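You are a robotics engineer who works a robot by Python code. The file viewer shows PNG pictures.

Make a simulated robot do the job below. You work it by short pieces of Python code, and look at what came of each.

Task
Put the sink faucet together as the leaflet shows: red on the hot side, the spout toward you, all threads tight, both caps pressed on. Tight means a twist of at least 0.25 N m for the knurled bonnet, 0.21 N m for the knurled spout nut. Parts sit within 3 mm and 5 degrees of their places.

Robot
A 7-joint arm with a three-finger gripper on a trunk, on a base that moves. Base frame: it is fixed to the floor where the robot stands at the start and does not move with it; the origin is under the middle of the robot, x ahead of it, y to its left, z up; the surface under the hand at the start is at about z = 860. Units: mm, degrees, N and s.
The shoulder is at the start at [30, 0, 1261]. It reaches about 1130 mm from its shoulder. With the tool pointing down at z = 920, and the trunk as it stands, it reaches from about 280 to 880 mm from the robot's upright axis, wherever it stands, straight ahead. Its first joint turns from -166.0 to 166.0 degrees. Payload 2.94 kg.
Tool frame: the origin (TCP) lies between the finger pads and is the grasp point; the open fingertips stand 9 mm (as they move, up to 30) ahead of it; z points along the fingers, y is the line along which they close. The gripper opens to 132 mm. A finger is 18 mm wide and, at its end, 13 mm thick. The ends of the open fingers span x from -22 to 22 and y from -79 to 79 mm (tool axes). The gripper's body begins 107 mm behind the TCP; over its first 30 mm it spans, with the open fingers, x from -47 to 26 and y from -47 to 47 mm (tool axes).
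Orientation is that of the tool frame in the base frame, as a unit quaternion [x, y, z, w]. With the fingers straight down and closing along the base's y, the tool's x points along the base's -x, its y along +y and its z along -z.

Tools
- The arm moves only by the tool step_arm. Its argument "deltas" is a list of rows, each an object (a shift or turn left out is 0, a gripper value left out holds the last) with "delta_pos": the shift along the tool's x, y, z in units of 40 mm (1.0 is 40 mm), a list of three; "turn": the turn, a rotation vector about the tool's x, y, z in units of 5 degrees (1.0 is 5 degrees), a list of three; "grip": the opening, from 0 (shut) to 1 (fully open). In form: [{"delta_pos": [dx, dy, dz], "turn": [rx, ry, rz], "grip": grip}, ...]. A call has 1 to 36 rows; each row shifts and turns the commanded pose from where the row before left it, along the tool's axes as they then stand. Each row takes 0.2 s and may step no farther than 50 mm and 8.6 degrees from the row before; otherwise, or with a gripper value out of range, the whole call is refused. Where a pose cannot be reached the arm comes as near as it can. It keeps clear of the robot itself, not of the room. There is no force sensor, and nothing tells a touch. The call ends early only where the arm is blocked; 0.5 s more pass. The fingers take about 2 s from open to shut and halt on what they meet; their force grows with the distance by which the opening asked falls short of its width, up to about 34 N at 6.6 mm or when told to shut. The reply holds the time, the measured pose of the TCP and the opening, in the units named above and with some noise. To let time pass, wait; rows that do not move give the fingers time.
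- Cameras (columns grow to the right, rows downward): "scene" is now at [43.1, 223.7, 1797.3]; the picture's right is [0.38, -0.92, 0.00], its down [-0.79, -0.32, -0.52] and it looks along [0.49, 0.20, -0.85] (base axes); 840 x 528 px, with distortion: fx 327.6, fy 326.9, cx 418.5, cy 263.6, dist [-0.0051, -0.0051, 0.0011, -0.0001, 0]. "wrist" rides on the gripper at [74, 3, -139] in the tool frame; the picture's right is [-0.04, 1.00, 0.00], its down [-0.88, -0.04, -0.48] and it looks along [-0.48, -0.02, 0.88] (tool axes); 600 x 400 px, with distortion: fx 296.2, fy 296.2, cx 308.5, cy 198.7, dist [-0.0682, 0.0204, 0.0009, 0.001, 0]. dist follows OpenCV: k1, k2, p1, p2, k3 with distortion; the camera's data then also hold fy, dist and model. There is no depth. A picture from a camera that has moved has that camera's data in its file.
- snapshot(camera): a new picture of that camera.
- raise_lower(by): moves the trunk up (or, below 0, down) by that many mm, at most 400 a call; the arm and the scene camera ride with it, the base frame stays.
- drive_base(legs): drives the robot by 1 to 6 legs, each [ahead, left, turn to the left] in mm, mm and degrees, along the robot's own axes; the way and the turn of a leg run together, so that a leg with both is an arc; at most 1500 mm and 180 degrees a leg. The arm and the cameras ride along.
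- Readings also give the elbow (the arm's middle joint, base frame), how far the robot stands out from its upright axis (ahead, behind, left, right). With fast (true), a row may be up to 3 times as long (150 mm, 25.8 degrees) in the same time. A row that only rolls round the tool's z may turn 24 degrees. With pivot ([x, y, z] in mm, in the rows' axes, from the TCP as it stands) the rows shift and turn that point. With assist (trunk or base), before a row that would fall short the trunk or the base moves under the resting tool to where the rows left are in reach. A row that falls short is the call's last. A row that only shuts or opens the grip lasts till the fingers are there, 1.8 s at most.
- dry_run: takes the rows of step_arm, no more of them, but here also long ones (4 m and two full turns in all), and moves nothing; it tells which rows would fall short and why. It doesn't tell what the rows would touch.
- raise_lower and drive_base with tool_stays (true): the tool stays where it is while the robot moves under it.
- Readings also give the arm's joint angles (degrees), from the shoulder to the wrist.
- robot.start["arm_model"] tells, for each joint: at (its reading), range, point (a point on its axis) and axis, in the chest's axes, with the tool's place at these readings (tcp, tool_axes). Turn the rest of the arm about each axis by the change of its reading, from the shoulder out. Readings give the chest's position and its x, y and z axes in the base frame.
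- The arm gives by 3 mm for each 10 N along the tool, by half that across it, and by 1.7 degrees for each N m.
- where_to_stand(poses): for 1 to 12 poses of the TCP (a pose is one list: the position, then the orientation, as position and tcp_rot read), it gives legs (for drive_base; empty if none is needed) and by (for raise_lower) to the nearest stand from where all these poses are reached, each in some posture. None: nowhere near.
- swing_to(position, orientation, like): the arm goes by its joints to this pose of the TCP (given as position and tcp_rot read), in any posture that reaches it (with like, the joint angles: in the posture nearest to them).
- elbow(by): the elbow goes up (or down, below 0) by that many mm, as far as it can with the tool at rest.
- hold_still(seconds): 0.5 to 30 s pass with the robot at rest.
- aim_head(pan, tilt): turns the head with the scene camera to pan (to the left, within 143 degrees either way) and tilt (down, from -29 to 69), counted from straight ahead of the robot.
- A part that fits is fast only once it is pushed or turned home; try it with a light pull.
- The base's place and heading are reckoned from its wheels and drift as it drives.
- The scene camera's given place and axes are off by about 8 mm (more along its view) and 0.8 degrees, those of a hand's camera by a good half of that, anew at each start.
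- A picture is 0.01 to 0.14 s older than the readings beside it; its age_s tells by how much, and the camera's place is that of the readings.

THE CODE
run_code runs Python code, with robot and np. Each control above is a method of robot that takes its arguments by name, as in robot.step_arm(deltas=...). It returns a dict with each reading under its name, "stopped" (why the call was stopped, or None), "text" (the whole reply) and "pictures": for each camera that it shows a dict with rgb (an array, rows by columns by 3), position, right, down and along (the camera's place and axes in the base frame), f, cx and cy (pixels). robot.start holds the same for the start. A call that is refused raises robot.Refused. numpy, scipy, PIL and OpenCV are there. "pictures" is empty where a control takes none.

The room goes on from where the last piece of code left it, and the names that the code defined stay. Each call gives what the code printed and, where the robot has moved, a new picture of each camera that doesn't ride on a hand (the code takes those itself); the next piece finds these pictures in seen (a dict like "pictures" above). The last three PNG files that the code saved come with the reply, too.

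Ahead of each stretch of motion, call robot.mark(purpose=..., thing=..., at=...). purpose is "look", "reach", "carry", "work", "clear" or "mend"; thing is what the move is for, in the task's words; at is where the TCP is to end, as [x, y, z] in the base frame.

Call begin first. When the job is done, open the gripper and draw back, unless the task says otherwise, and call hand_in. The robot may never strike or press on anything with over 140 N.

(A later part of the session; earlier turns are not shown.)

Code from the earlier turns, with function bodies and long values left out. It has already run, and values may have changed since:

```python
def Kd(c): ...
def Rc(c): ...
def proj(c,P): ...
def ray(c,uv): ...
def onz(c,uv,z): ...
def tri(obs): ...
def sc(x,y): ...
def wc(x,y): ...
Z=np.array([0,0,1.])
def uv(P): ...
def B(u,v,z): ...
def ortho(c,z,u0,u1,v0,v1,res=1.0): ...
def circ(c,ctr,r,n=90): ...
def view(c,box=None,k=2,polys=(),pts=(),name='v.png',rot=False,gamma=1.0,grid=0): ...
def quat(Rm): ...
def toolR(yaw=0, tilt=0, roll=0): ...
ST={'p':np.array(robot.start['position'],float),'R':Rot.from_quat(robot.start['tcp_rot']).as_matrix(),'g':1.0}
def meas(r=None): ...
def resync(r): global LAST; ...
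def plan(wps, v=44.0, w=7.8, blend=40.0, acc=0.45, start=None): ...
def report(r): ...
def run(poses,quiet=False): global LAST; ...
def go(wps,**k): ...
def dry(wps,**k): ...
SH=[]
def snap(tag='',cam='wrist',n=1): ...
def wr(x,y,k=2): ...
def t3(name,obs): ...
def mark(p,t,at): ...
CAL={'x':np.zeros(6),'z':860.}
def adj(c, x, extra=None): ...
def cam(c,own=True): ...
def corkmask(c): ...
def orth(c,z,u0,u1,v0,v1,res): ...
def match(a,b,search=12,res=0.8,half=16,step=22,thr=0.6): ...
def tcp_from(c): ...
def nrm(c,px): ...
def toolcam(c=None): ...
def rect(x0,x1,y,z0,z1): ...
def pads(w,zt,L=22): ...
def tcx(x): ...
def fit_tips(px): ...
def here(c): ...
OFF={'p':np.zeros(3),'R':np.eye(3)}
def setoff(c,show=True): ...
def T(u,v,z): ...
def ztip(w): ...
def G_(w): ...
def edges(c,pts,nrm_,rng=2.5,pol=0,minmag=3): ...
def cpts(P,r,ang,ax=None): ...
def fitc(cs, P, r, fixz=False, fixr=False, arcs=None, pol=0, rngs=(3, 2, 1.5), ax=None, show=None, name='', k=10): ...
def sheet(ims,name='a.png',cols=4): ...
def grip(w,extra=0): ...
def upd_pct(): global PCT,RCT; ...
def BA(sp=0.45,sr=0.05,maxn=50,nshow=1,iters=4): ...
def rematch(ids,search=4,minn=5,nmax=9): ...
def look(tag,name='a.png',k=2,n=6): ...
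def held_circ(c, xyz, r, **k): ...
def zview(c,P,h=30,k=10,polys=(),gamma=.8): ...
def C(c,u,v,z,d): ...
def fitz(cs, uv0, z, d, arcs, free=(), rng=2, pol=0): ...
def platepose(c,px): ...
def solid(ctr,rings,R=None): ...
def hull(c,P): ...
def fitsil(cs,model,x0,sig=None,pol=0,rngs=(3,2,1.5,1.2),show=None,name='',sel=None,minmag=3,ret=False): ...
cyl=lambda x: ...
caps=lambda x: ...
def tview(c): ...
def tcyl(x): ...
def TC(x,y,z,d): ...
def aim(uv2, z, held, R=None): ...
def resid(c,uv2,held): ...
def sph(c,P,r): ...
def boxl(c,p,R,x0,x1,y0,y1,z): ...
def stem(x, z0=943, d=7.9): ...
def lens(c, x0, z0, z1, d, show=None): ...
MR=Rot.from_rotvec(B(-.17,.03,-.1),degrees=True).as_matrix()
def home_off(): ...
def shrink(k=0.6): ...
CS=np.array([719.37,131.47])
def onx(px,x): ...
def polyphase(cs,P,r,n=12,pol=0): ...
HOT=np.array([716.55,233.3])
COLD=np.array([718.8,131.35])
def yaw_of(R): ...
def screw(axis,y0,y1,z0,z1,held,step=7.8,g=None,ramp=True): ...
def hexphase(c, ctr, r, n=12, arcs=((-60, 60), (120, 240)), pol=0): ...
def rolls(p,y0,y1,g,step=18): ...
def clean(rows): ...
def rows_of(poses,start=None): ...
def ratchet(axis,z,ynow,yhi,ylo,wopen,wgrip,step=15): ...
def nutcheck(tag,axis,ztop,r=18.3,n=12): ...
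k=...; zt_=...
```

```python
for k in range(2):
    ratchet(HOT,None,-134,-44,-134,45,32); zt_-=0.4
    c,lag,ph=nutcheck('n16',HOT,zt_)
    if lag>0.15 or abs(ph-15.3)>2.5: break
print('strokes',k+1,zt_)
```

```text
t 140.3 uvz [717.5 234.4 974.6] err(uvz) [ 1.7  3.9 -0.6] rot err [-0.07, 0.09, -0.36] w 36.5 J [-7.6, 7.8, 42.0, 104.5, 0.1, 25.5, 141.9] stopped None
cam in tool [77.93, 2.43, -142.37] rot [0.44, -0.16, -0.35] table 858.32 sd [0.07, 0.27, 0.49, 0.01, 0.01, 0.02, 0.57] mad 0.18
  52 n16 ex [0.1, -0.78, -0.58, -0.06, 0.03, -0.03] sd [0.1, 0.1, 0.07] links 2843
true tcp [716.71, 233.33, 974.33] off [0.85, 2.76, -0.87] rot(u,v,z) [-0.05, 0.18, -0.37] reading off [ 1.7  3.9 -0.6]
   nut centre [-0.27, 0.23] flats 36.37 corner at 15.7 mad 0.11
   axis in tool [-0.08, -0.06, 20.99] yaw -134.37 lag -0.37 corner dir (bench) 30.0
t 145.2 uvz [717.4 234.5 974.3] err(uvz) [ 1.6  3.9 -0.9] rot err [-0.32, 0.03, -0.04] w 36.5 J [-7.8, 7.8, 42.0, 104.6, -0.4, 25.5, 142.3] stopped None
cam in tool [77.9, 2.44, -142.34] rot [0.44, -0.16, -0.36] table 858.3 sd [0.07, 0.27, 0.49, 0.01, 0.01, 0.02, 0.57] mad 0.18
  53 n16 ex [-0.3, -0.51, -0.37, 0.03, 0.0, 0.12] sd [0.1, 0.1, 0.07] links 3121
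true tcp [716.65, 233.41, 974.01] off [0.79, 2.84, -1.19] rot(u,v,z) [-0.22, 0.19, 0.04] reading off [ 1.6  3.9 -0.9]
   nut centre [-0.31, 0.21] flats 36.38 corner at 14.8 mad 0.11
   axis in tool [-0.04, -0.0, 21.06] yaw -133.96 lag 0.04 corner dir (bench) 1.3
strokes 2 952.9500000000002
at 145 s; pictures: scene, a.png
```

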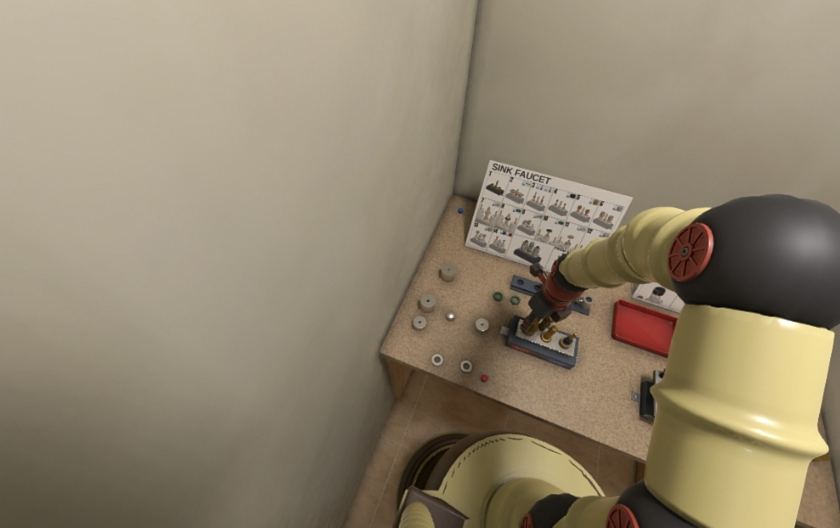

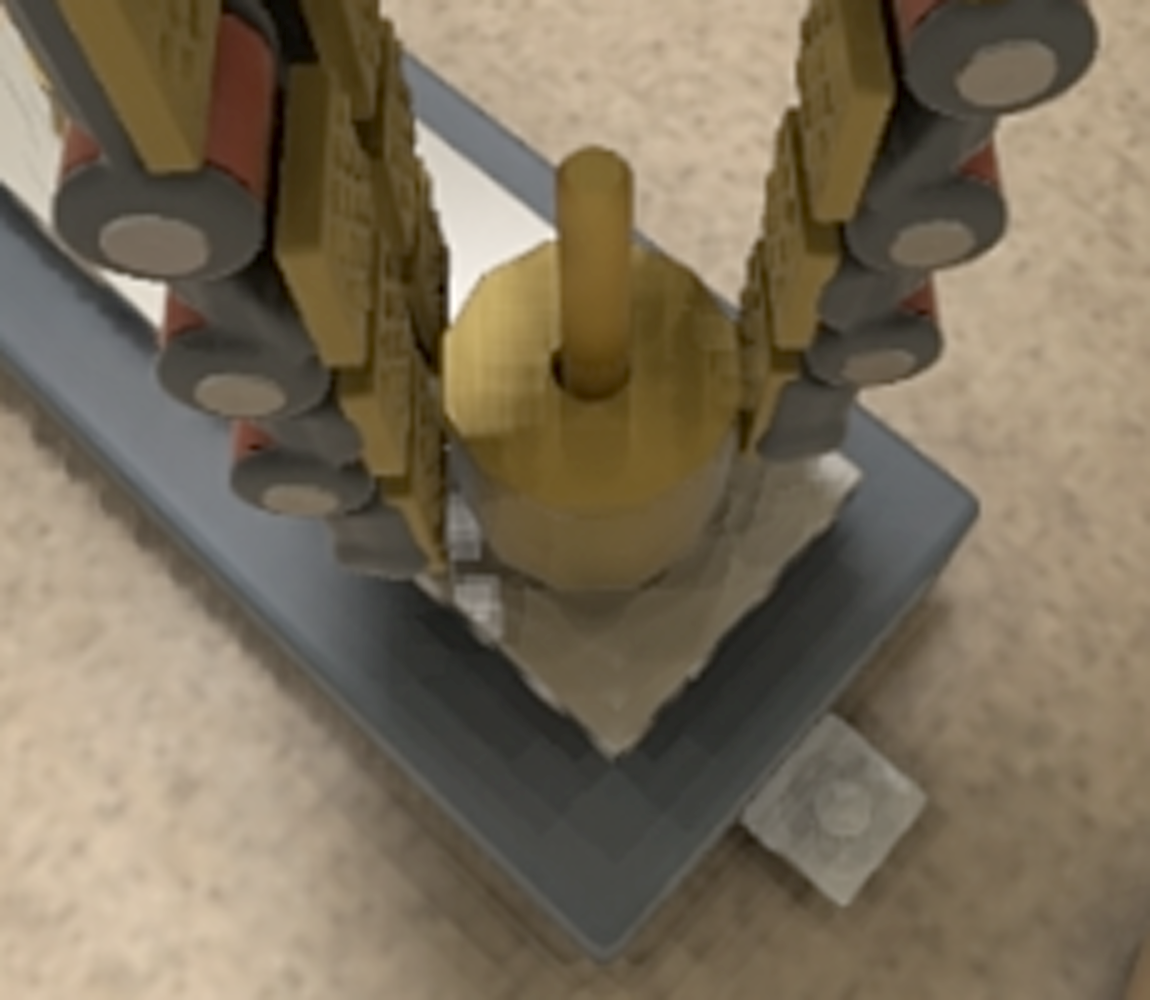

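```python
ratchet(HOT,973.5,-134,-44,-134,45,32); zt_-=0.3
c,lag,ph=nutcheck('n17',HOT,zt_)
```

```text
t 150.2 uvz [716.5 233.7 975.6] err(uvz) [0.6 3.1 0.9] rot err [-0.14, 0.18, 0.12] w 36.5 J [-7.6, 7.9, 41.9, 104.6, 0.2, 25.6, 141.4] stopped None
cam in tool [77.9, 2.44, -142.34] rot [0.44, -0.16, -0.36] table 858.34 sd [0.07, 0.27, 0.49, 0.01, 0.01, 0.02, 0.57] mad 0.17
  54 n17 ex [-0.0, 0.14, -0.82, 0.04, 0.02, -0.01] sd [0.1, 0.1, 0.07] links 3111
true tcp [716.61, 233.78, 974.36] off [0.76, 3.22, -0.34] rot(u,v,z) [0.01, 0.26, 0.08] reading off [0.6 3.1 0.9]
   nut centre [-0.75, 0.55] flats 36.46 corner at 23.9 mad 0.12
   axis in tool [-0.32, 0.36, 21.71] yaw -133.92 lag 0.08 corner dir (bench) 22.1
at 150 s; pictures: scene, a.png
```

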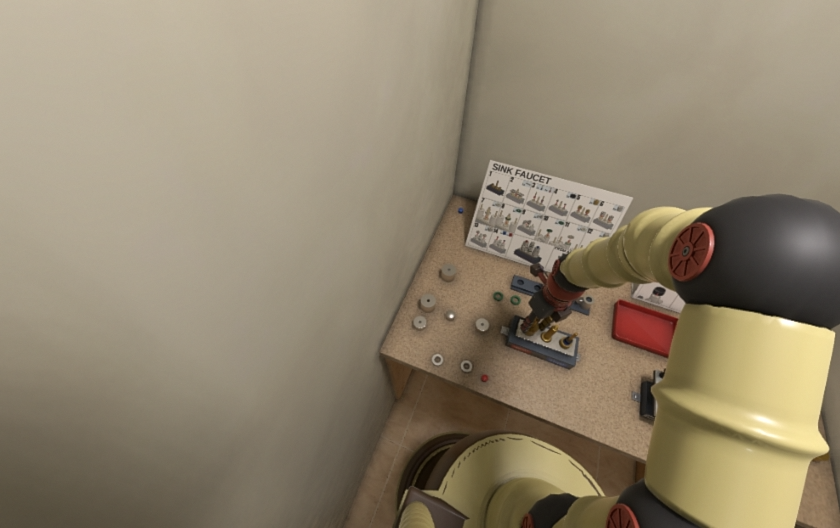

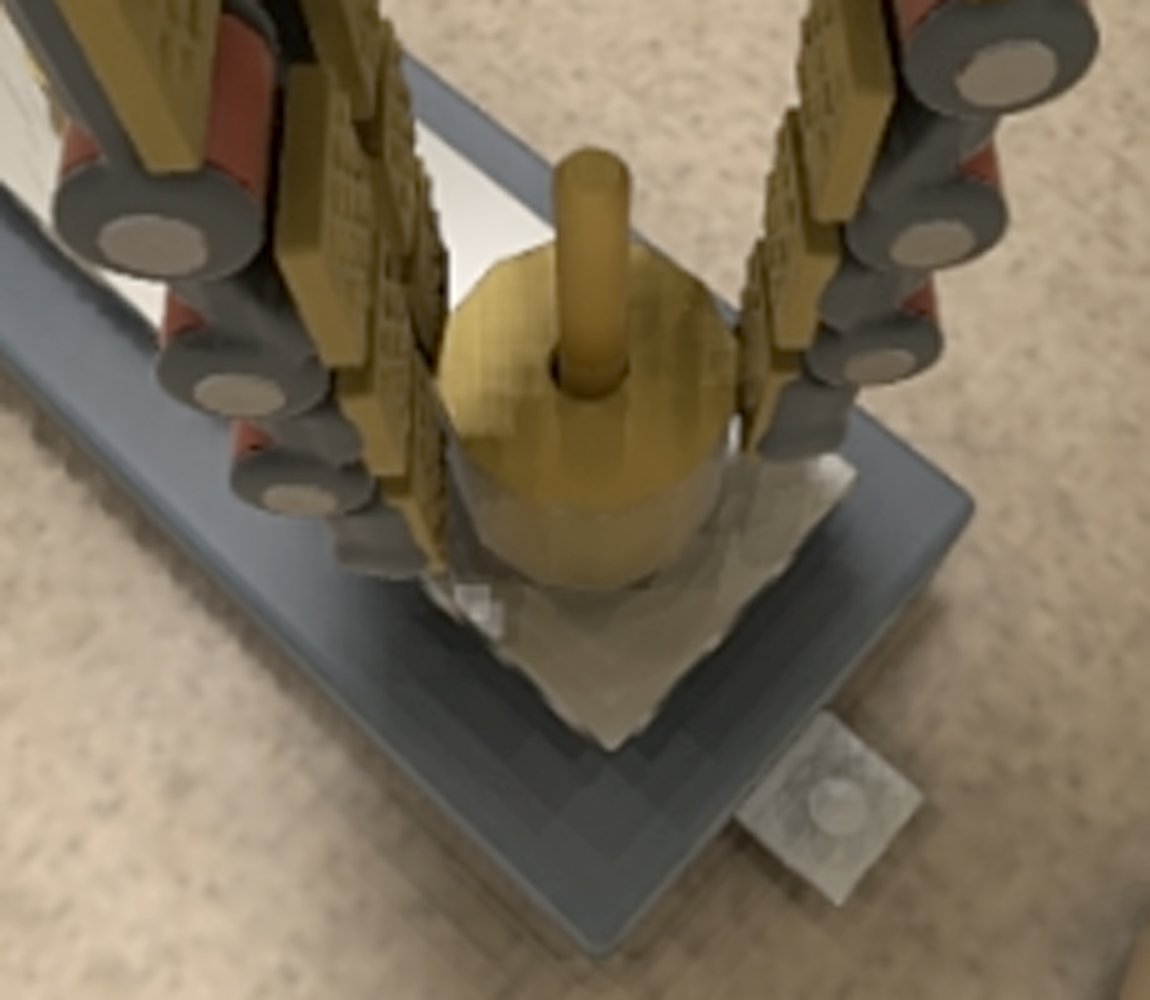

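```python
zt_=952.95; p=ST['p']
P=[(p,ST['R'],G_(45))]+rolls(p,-134,-82.9,45,22)+[(p,toolR(-82.9),G_(20))]
run(P); c,lag,ph=nutcheck('n18',HOT,zt_)
run(rolls(p,-82.9,-92.9,20,4)); c,lag,ph=nutcheck('n19',HOT,zt_)
```

```text
t 153.4 uvz [716.3 233.4 974.2] err(uvz) [ 0.5  2.9 -0.5] rot err [-0.21, 0.1, 0.02] w 36.5 J [-7.7, 7.9, 42.0, 104.6, -0.5, 25.4, 91.1] stopped None
cam in tool [77.9, 2.44, -142.33] rot [0.44, -0.16, -0.36] table 858.33 sd [0.07, 0.27, 0.49, 0.01, 0.01, 0.02, 0.57] mad 0.17
  55 n18 ex [0.25, -0.36, 0.43, -0.02, -0.03, -0.03] sd [0.09, 0.09, 0.07] links 1612
true tcp [716.56, 232.87, 973.92] off [0.72, 2.31, -0.78] rot(u,v,z) [-0.26, 0.11, -0.0] reading off [ 0.5  2.9 -0.5]
   nut centre [0.16, 0.06] flats 36.32 corner at 13.8 mad 0.08
   axis in tool [0.52, 0.09, 20.97] yaw -82.9 lag -0.0 corner dir (bench) 23.3
t 154.7 uvz [716.3 233.4 974.2] err(uvz) [ 0.5  2.9 -0.5] rot err [-0.31, -0.08, 0.53] w 36.5 J [-7.7, 7.9, 42.0, 104.6, -0.5, 25.4, 100.6] stopped None
cam in tool [77.89, 2.44, -142.33] rot [0.44, -0.16, -0.36] table 858.34 sd [0.07, 0.27, 0.49, 0.01, 0.01, 0.02, 0.57] mad 0.17
  56 n19 ex [0.49, -0.2, -0.57, 0.04, -0.02, 0.13] sd [0.09, 0.09, 0.07] links 1305
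true tcp [716.48, 232.95, 973.92] off [0.63, 2.39, -0.78] rot(u,v,z) [-0.28, 0.08, 0.71] reading off [ 0.5  2.9 -0.5]
   nut centre [0.14, 0.05] flats 36.35 corner at 14.0 mad 0.09
   axis in tool [0.45, 0.08, 20.96] yaw -92.19 lag 0.71 corner dir (bench) 13.8
at 155 s; pictures: scene, a.png
```

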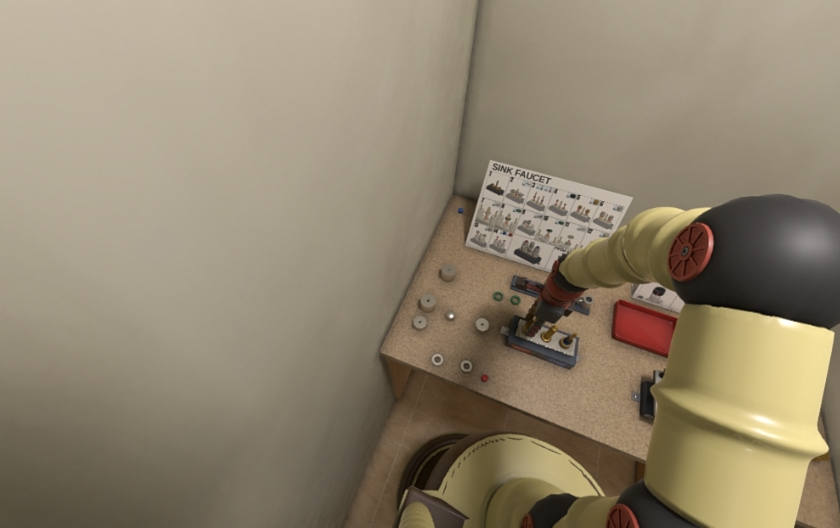

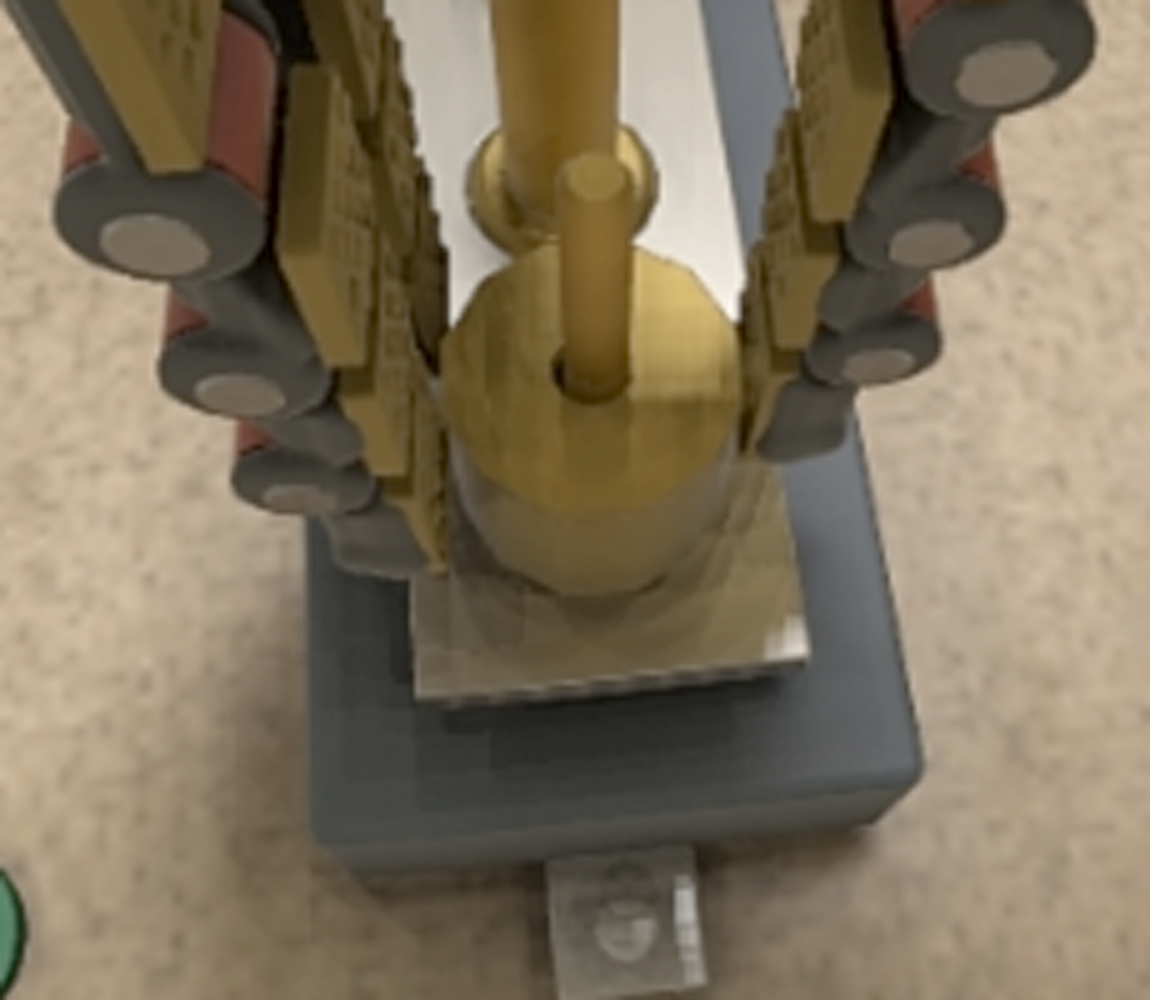

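```python
run(rolls(p,-92.9,-100.9,20,4)); c,lag,ph=nutcheck('n20',HOT,zt_)
```

```text
t 155.5 uvz [716.2 233.5 974.2] err(uvz) [ 0.4  2.9 -0.5] rot err [-0.32, -0.06, 0.8] w 36.5 J [-7.8, 8.0, 42.0, 104.5, -0.6, 25.5, 108.3] stopped None
cam in tool [77.89, 2.44, -142.32] rot [0.44, -0.16, -0.36] table 858.34 sd [0.07, 0.27, 0.49, 0.01, 0.01, 0.02, 0.56] mad 0.18
  57 n20 ex [0.27, -0.59, -0.59, 0.03, -0.03, 0.3] sd [0.09, 0.09, 0.07] links 1119
true tcp [716.47, 232.97, 973.87] off [0.62, 2.41, -0.82] rot(u,v,z) [-0.29, 0.13, 1.14] reading off [ 0.4  2.9 -0.5]
   nut centre [0.13, 0.08] flats 36.4 corner at 14.0 mad 0.13
   axis in tool [0.45, 0.05, 20.92] yaw -99.76 lag 1.14 corner dir (bench) 6.2
at 155 s; pictures: scene, a.png
```

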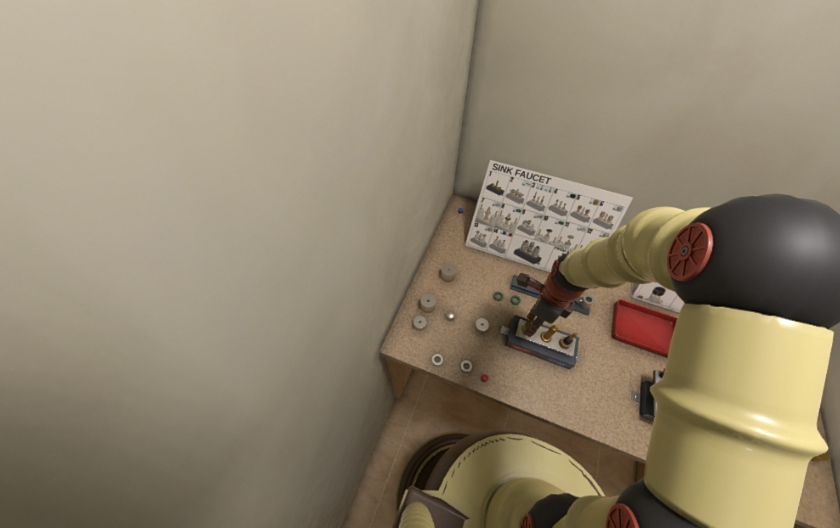

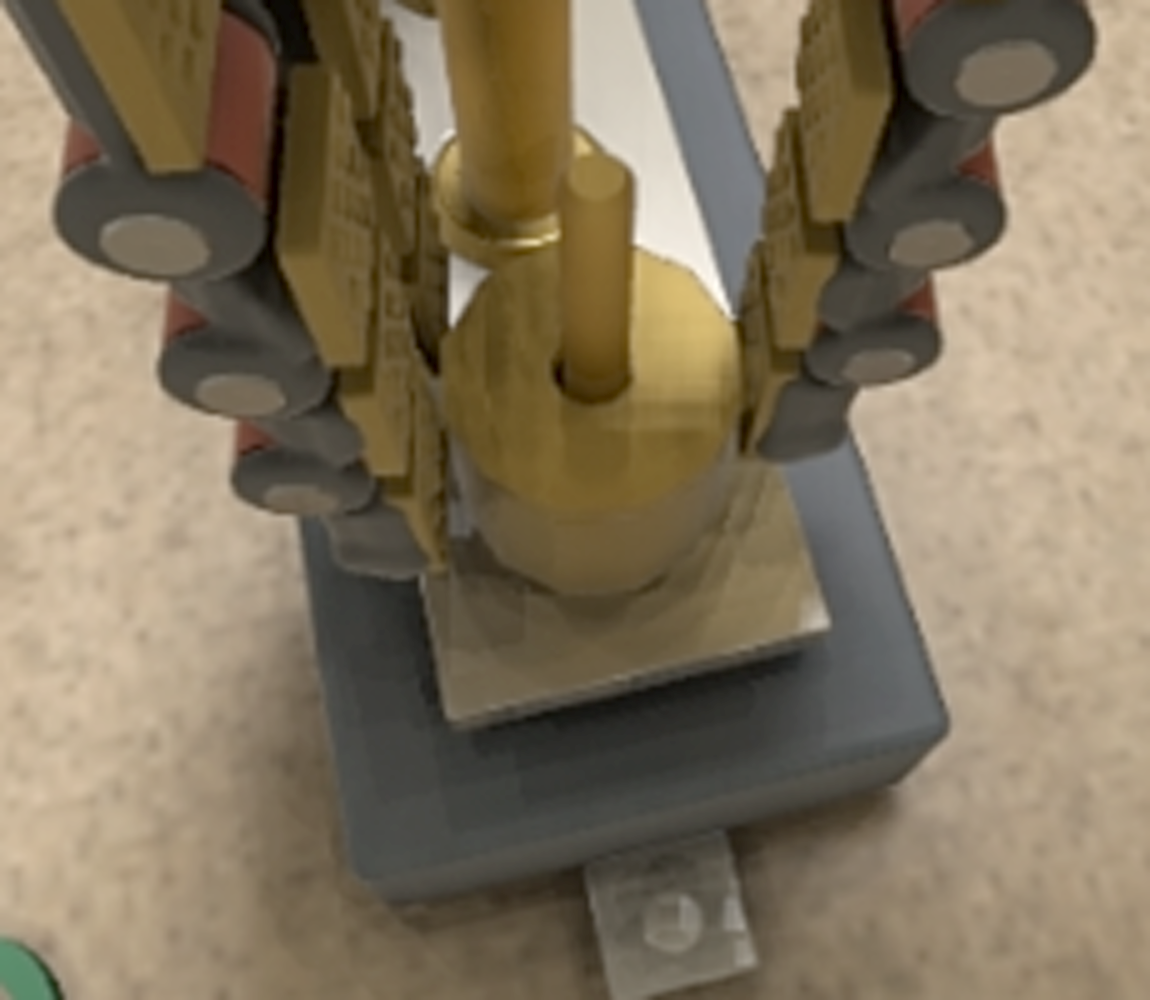

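```python
c7,c6,c8=cam(SH[7]),cam(SH[6]),cam(SH[8]); sh=[]
P=onz(c7,wr(430,227),890.1); print(uv(P))
P2,_=fitc([c7],P,4.8,fixz=True,show=sh,rngs=(1.5,1,1),name='hole'); P2,rr=fitc([c7],P2,18.3,fixz=True,show=sh,rngs=(1.5,1,1),name='top')
ph2=polyphase([c7],P2,rr); print(ph2)
for a in [(300,213),(677,205)]: print('edge',uv(onz(c7,wr(*a),CAL['z'])))
for a in [(100,125),(683,116)]: print('edge',uv(onz(c8,wr(*a),CAL['z'])))
sheet(sh,'a.png')
```

```text
[ 705.3 -526.5  890.1]
hole uvz [705.77, -526.71, 890.1] dia 9.25 n 74 mad 0.06
top uvz [705.73, -526.49, 890.1] dia 37.11 n 64 mad 0.16
  corner at 19.7 amp 0.22 r 18.51
19.74007235021753
edge [ 813.8 -572.8  858.3]
edge [ 536.6 -580.   858.3]
edge [ 861.5 -573.6  858.3]
edge [ 536.9 -580.8  858.3]
at 155 s; pictures: a.png
```

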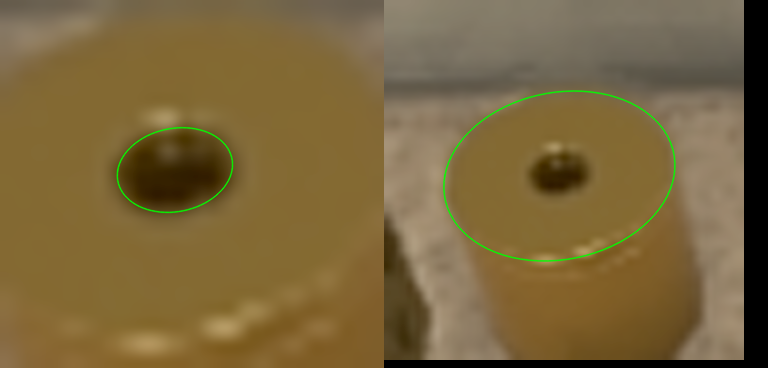

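```python
mark('clear','bonnet',B(716,233,1060))
grip(47)
BN=np.array([705.7,-526.6]); Rb=toolR(-86,3); print(uv(Rb[:,2]).round(3).tolist())
mark('reach','bonnet',B(705.7,-525,909))
p1=ST['p']+Z*95; OFF['p']=B(0,3,0); OFF['R']=MR.copy()
wp=[(p1,None,None),(T(712,0,1092),toolR(-92),None),(T(708,-330,1092),Rb,G_(52)),(aim(BN+[0,18],1000,(0,0,25),Rb),None,None),(aim(BN+[0,4],945,(0,0,25),Rb),None,None,25)]
dry(wp,blend=40); r=go(wp,blend=40)
c=look('m1',k=3)
```

```text
t 156.6 uvz [716.4 233.5 974.1] err(uvz) [ 0.5  2.9 -0.6] rot err [-0.38, -0.15, 0.14] w 46.5 J [-7.8, 7.9, 42.0, 104.5, -0.7, 25.5, 109.3] stopped None
[0.004, -0.052, -0.999]
23 rows; every row is in reach
t 162.2 uvz [ 704.  -522.7  944.8] err(uvz) [-1.6  1.5 -0.2] rot err [0.11, -0.02, -0.11] w 51.0 J [57.8, 60.0, 15.8, 44.5, -1.5, 56.7, 29.2] stopped None
cam in tool [77.91, 2.46, -142.36] rot [0.44, -0.16, -0.35] table 858.32 sd [0.07, 0.27, 0.49, 0.01, 0.01, 0.02, 0.56] mad 0.17
  58 m1 ex [-0.04, 0.55, 0.3, 0.04, -0.03, -0.05] sd [0.26, 0.26, 0.2] links 275
true tcp [704.48, -521.6, 945.26] off [-1.14, 2.62, 0.26] rot(u,v,z) [0.14, -0.07, -0.21] reading off [-1.6  1.5 -0.2]
at 162 s; pictures: scene, a.png
```

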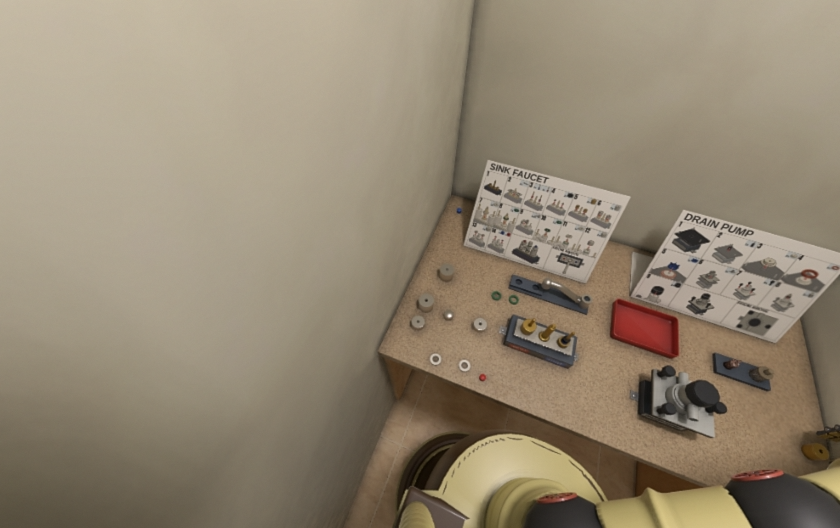

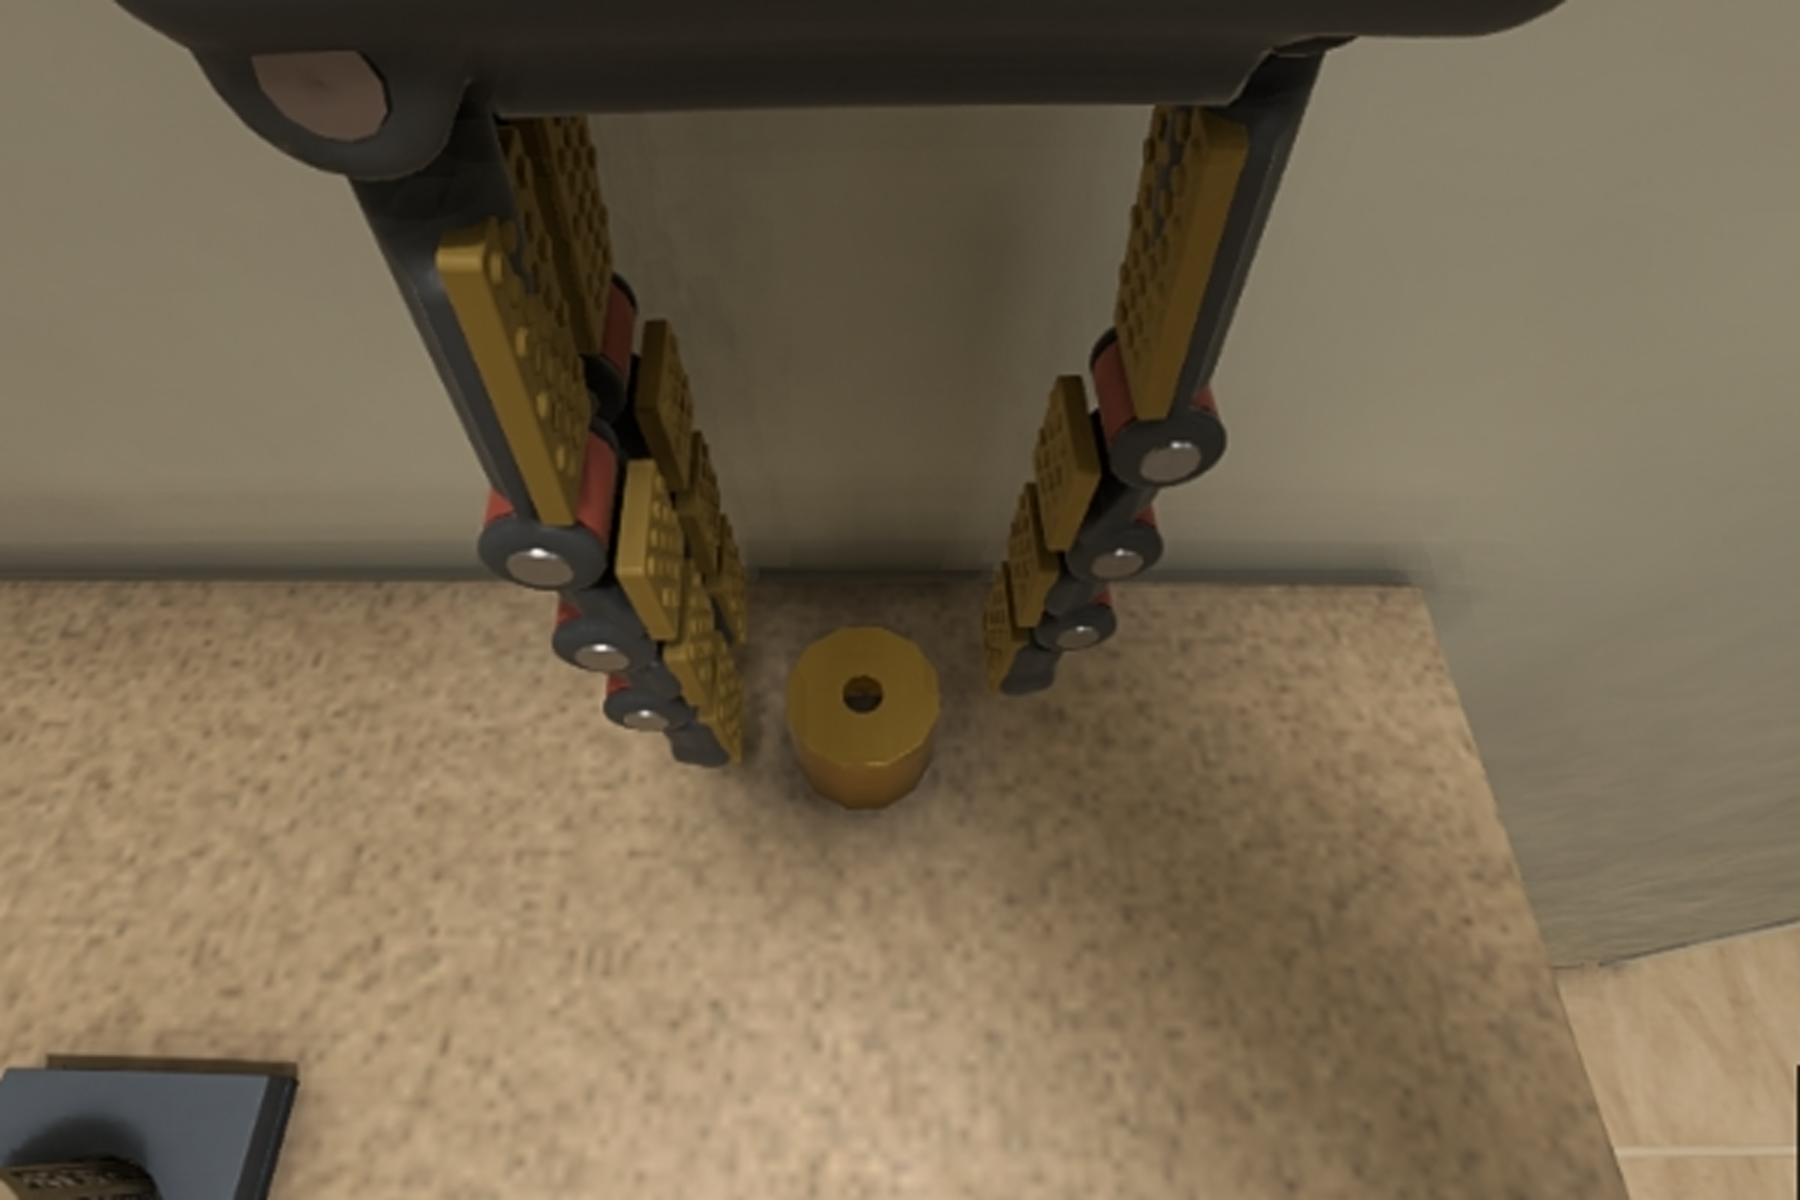

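```python
cm=cam(SH[58]); P2,_=fitc([cm],B(*BN,890.1),4.8,fixz=True,rngs=(2,1.5,1),name='hole'); fitc([cm,cam(SH[7])],P2,4.8,rngs=(1.5,1),name='hole 2 views'); polyphase([cm],P2,18.3)
BN=uv(P2)[:2]; OFF['p']=B(-0.8,3.0,0.3)
r=go([(aim(BN,908.5,(0,0.3,24)),None,G_(47))],v=16)
r=grip(26)
c=look('m2',k=2); p,R=here(c)
P2,_=fitc([cam(c)],P2,4.8,fixz=True,rngs=(2,1.5,1),name='hole'); top2=R.T@(P2-p); ax2=R.T@(-Z); print('top in tool',np.round(top2,2).tolist(),'axis',np.round(ax2,3).tolist())
```

```text
hole uvz [705.62, -526.6, 890.1] dia 9.71 n 74 mad 0.08
hole 2 views uvz [705.6, -526.48, 890.35] dia 9.6 n 146 mad 0.1
  corner at 17.9 amp 0.23 r 18.5
t 163.5 uvz [ 704.3 -526.2  910.6] err(uvz) [-1.7  2.2  2.4] rot err [-0.09, -0.17, -0.21] w 46.5 J [58.0, 63.6, 15.7, 42.4, -1.7, 55.2, 29.3] stopped None
t 164.6 uvz [ 704.5 -526.   910.3] err(uvz) [-1.5  2.4  2.1] rot err [0.01, 0.03, -0.11] w 36.0 J [57.9, 63.7, 15.6, 42.3, -1.6, 55.3, 29.3] stopped None
cam in tool [77.91, 2.47, -142.38] rot [0.44, -0.17, -0.35] table 858.31 sd [0.07, 0.27, 0.49, 0.01, 0.01, 0.02, 0.56] mad 0.17
  59 m2 ex [0.05, 0.57, -0.12, 0.01, -0.04, -0.02] sd [0.23, 0.23, 0.16] links 414
true tcp [704.8, -525.57, 910.26] off [-1.2, 2.85, 2.06] rot(u,v,z) [-0.01, -0.04, -0.22] reading off [-1.5  2.4  2.1]
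hole uvz [705.02, -526.09, 890.1] dia 9.84 n 74 mad 0.06
top in tool [0.53, 0.17, 20.16] axis [0.053, -0.001, 0.999]
at 165 s; pictures: scene, a.png
```

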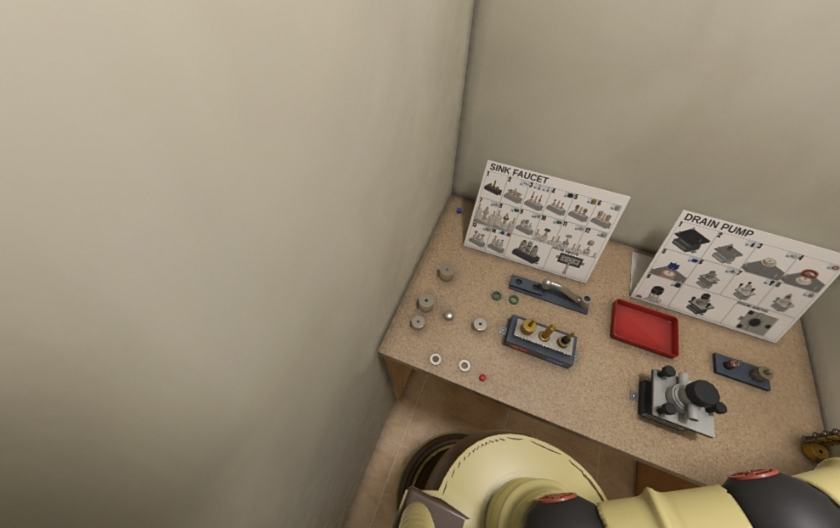

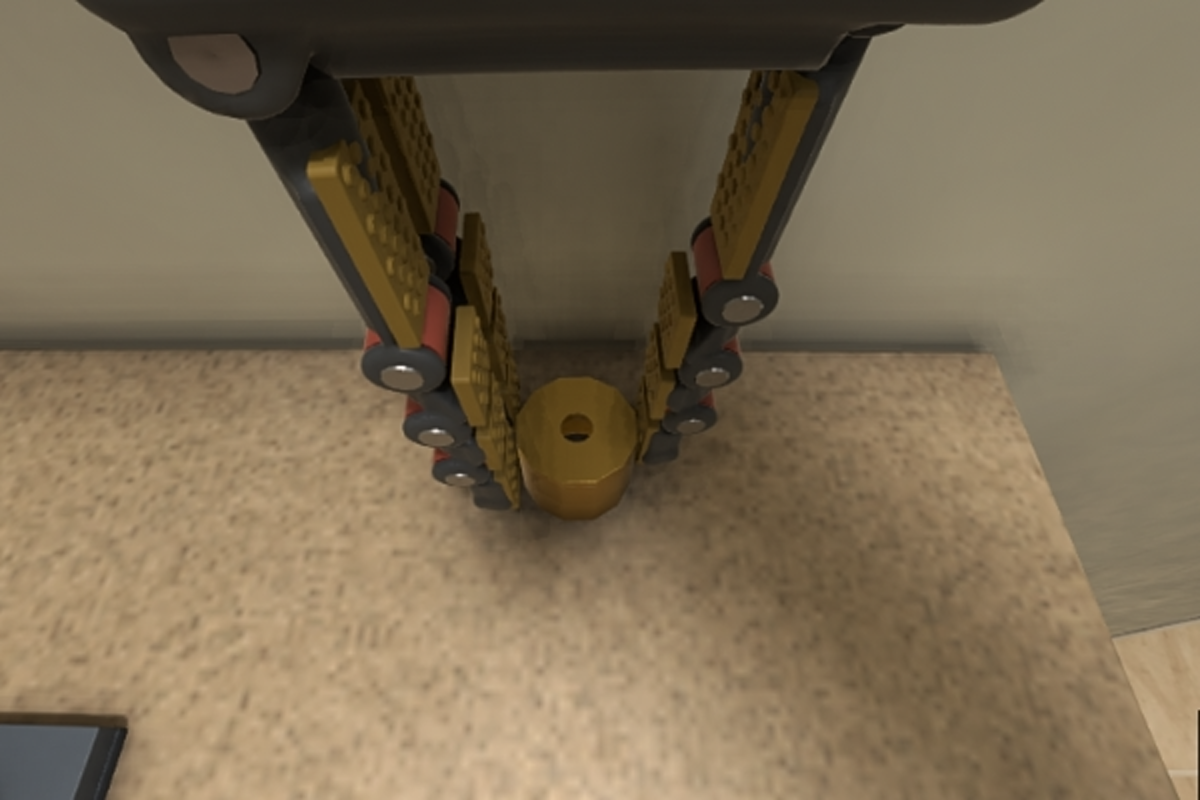

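```python
cs=[cam(SH[i]) for i in (37,38,39,42)]; sh=[]
xs=fitsil(cs[:3]+[cam(SH[43])],lambda x:stem(x,951),[*CS,995.1,*COLD],sig=[9,9,.01,9,9],show=sh,name='blue stem',rngs=(2,1.5,1))
sheet(sh,'b.png')
CS=xs[:2]; held=top2+ax2*4; Rc2=toolR(-48,3)
mark('carry','bonnet',B(*COLD,980))
p=ST['p'].copy(); home_off()
wp=[(p+B(0,10,70),None,None),(T(708,-400,1105),None,None),(T(714,-100,1108),toolR(-65,3),None),(aim(CS,1092,held,Rc2),Rc2,None),(aim(CS,1031,held,Rc2),None,None,16)]
r=go(wp,blend=30)
c=look('m3',k=3); resid(c,CS,held)
```

```text
blue stem [719.37, 131.31, 995.1, 717.95, 130.33] n 358 mad 0.31
t 170.4 uvz [ 719.9  129.9 1032.7] err(uvz) [1.6 1.  1.3] rot err [-0.26, 0.03, -0.16] w 36.0 J [4.2, 1.0, 39.8, 107.3, -4.5, 29.7, 47.9] stopped None
cam in tool [77.92, 2.47, -142.4] rot [0.44, -0.17, -0.34] table 858.34 sd [0.07, 0.27, 0.49, 0.01, 0.01, 0.02, 0.56] mad 0.17
  60 m3 ex [-0.24, -0.18, 0.36, 0.04, -0.06, -0.06] sd [0.13, 0.1, 0.08] links 983
true tcp [719.52, 130.34, 1032.59] off [1.22, 1.38, 1.19] rot(u,v,z) [-0.16, 0.12, -0.23] reading off [1.6 1.  1.3]
held point at [719.94, 130.0, 1008.43] miss [0.58, -1.31]
at 170 s; pictures: scene, b.png, a.png
```

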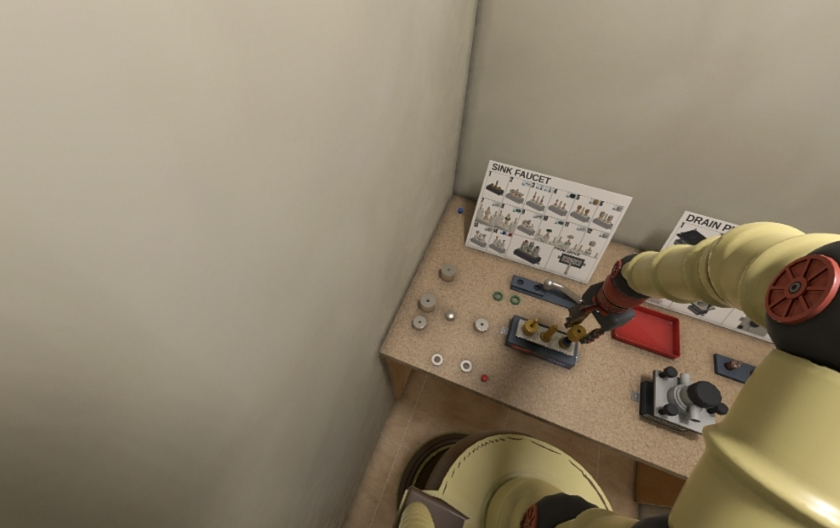

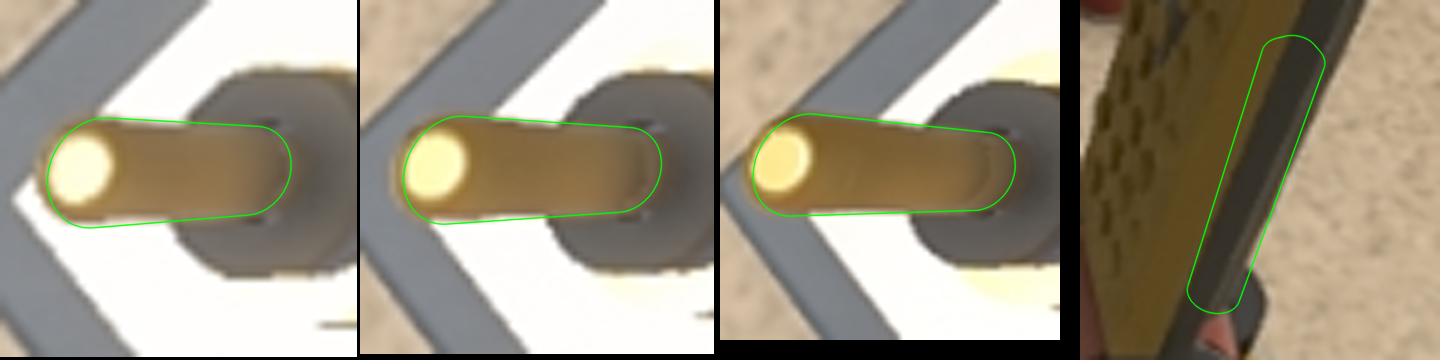

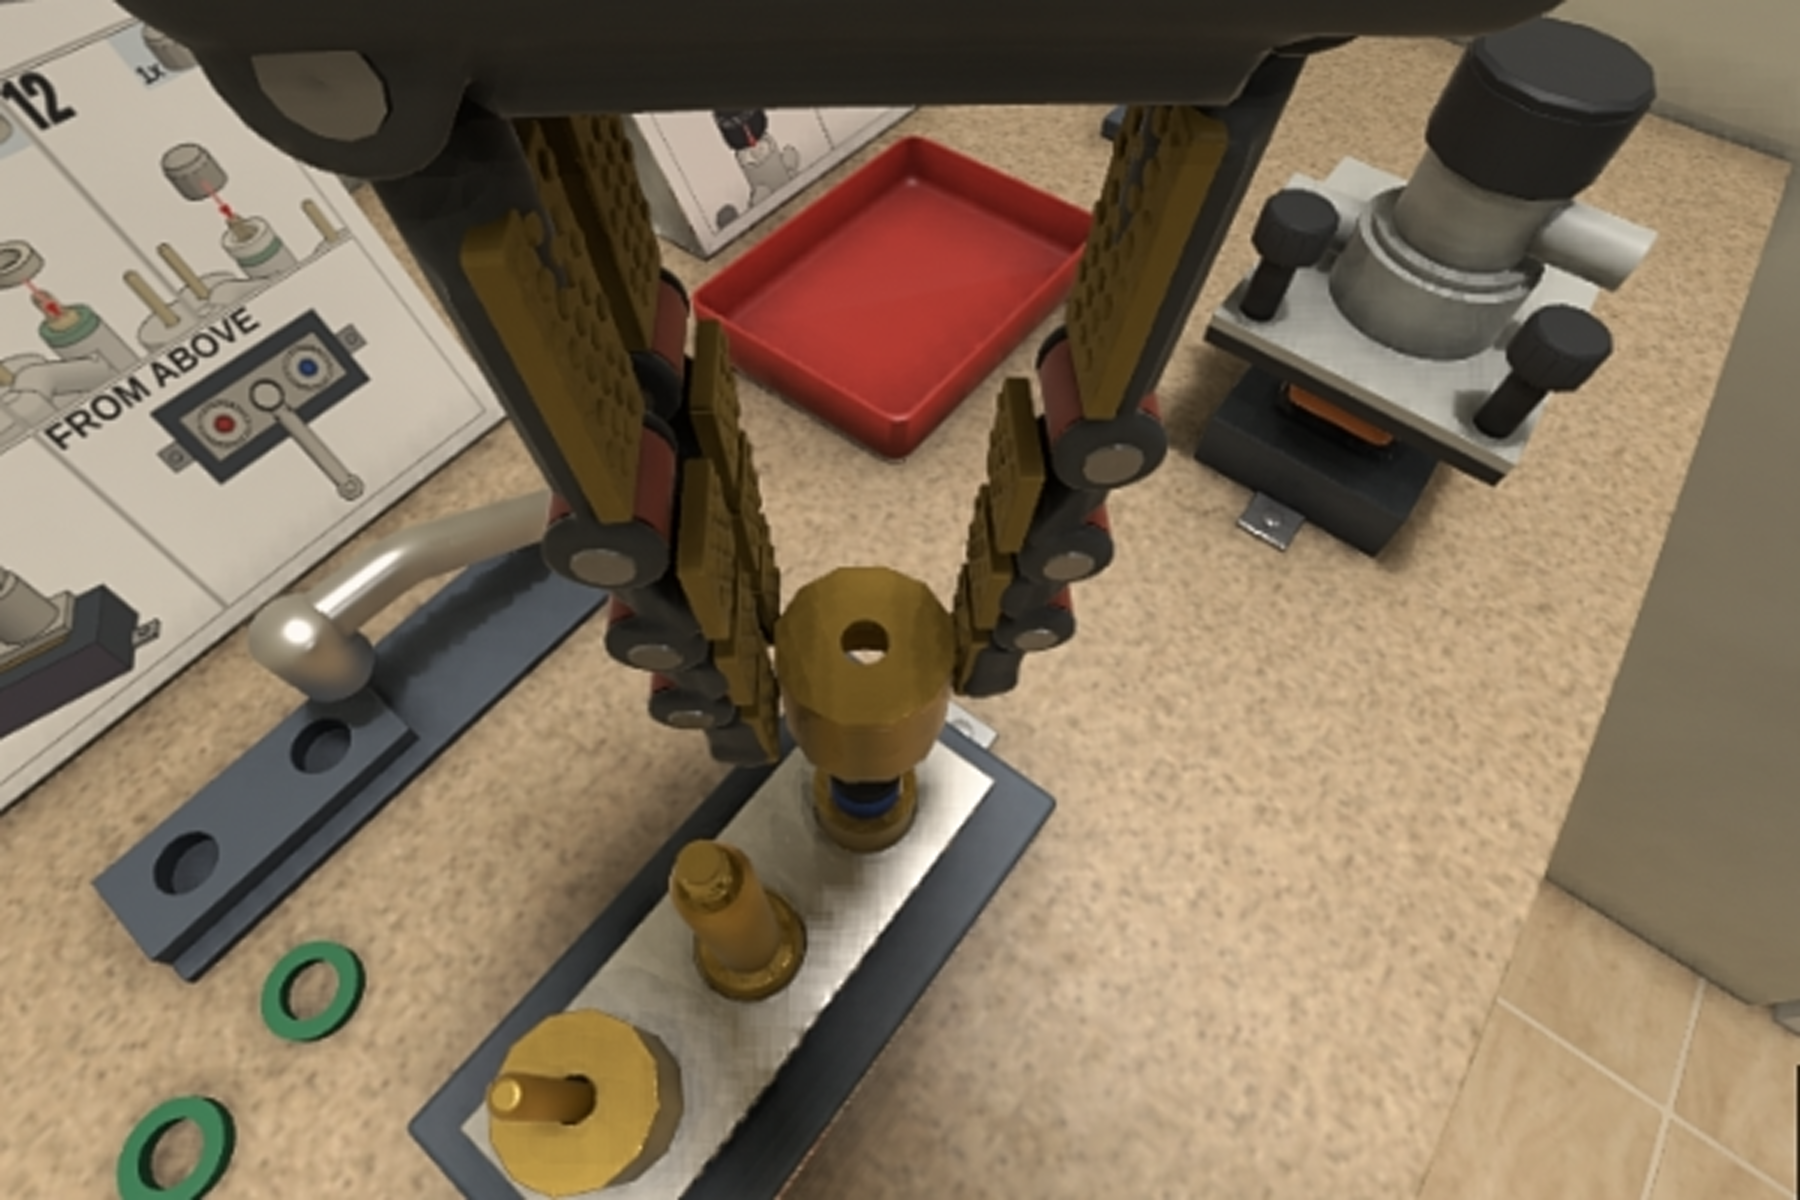

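```python
sh=[]
for i in (37,38,39,40):
    cc=cam(SH[i]); P,_=fitc([cc],B(719.4,130.8,995.3),2.9,fixz=True,pol=-1,rngs=(3,2,1.5,1),name='tip %d'%i,show=sh if i<39 else None)
fitc([cam(SH[27]),cam(SH[28]),cam(SH[30])],B(719.4,131.4,995.3),2.9,fixz=True,pol=-1,rngs=(2,1.5,1),name='tip before')
c=SH[60]; p,R=here(c); P,_=fitc([cam(c)],p+R@top2,4.8,fixz=True,rngs=(2,1.5,1),name='hole'); print(R.T@(P-p))
a=view(SH[59],(270,125,350,220),7,name=None,gamma=.6,rot=True); b=view(SH[60],(270,125,350,220),7,name=None,gamma=.6,rot=True)
sheet([a,b]+sh,'a.png')
```

```text
tip 37 uvz [718.61, 130.85, 995.3] dia 4.8 n 74 mad 0.08
tip 38 uvz [718.58, 130.89, 995.3] dia 4.74 n 74 mad 0.07
tip 39 uvz [718.56, 130.81, 995.3] dia 4.74 n 74 mad 0.15
tip 40 uvz [718.51, 130.84, 995.3] dia 4.78 n 74 mad 0.15
tip before uvz [718.91, 131.61, 995.3] dia 4.88 n 214 mad 0.12
hole uvz [720.0, 130.0, 1012.43] dia 9.79 n 69 mad 0.09
[ 0.5  0.2 20.2]
at 170 s; pictures: none, as the robot has not moved
```

```python
CS=np.array([718.8,130.95]); shrink(0.65)
r=go([(aim(CS,1026,held),None,None,3),(aim(CS,1010,held),None,None,6)],blend=1)
c=look('m4',name=None); resid(c,CS,held); p,R=here(c); hexphase(c,top2,18.3)
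view(c,(260,110,370,230),7,name='c1.png',rot=True,gamma=.7);
```

```text
t 172.1 uvz [ 718.9  132.5 1011.2] err(uvz) [1.5 3.1 1.8] rot err [-0.25, 0.02, -0.27] w 36.0 J [4.0, 2.7, 41.4, 106.8, -4.9, 26.9, 48.6] stopped None
cam in tool [77.92, 2.46, -142.38] rot [0.44, -0.16, -0.34] table 858.35 sd [0.07, 0.27, 0.49, 0.01, 0.01, 0.02, 0.56] mad 0.17
  61 m4 ex [0.1, -0.79, -1.18, 0.05, -0.02, 0.0] sd [0.12, 0.09, 0.08] links 1285
true tcp [718.57, 131.96, 1009.97] off [1.19, 2.51, 0.6] rot(u,v,z) [-0.17, 0.12, -0.24] reading off [1.5 3.1 1.8]
held point at [718.99, 131.61, 985.81] miss [0.19, 0.66]
   nut centre [0.63, 0.19] flats 35.54 corner at 14.7 mad 0.1
at 172 s; pictures: scene, c1.png
```

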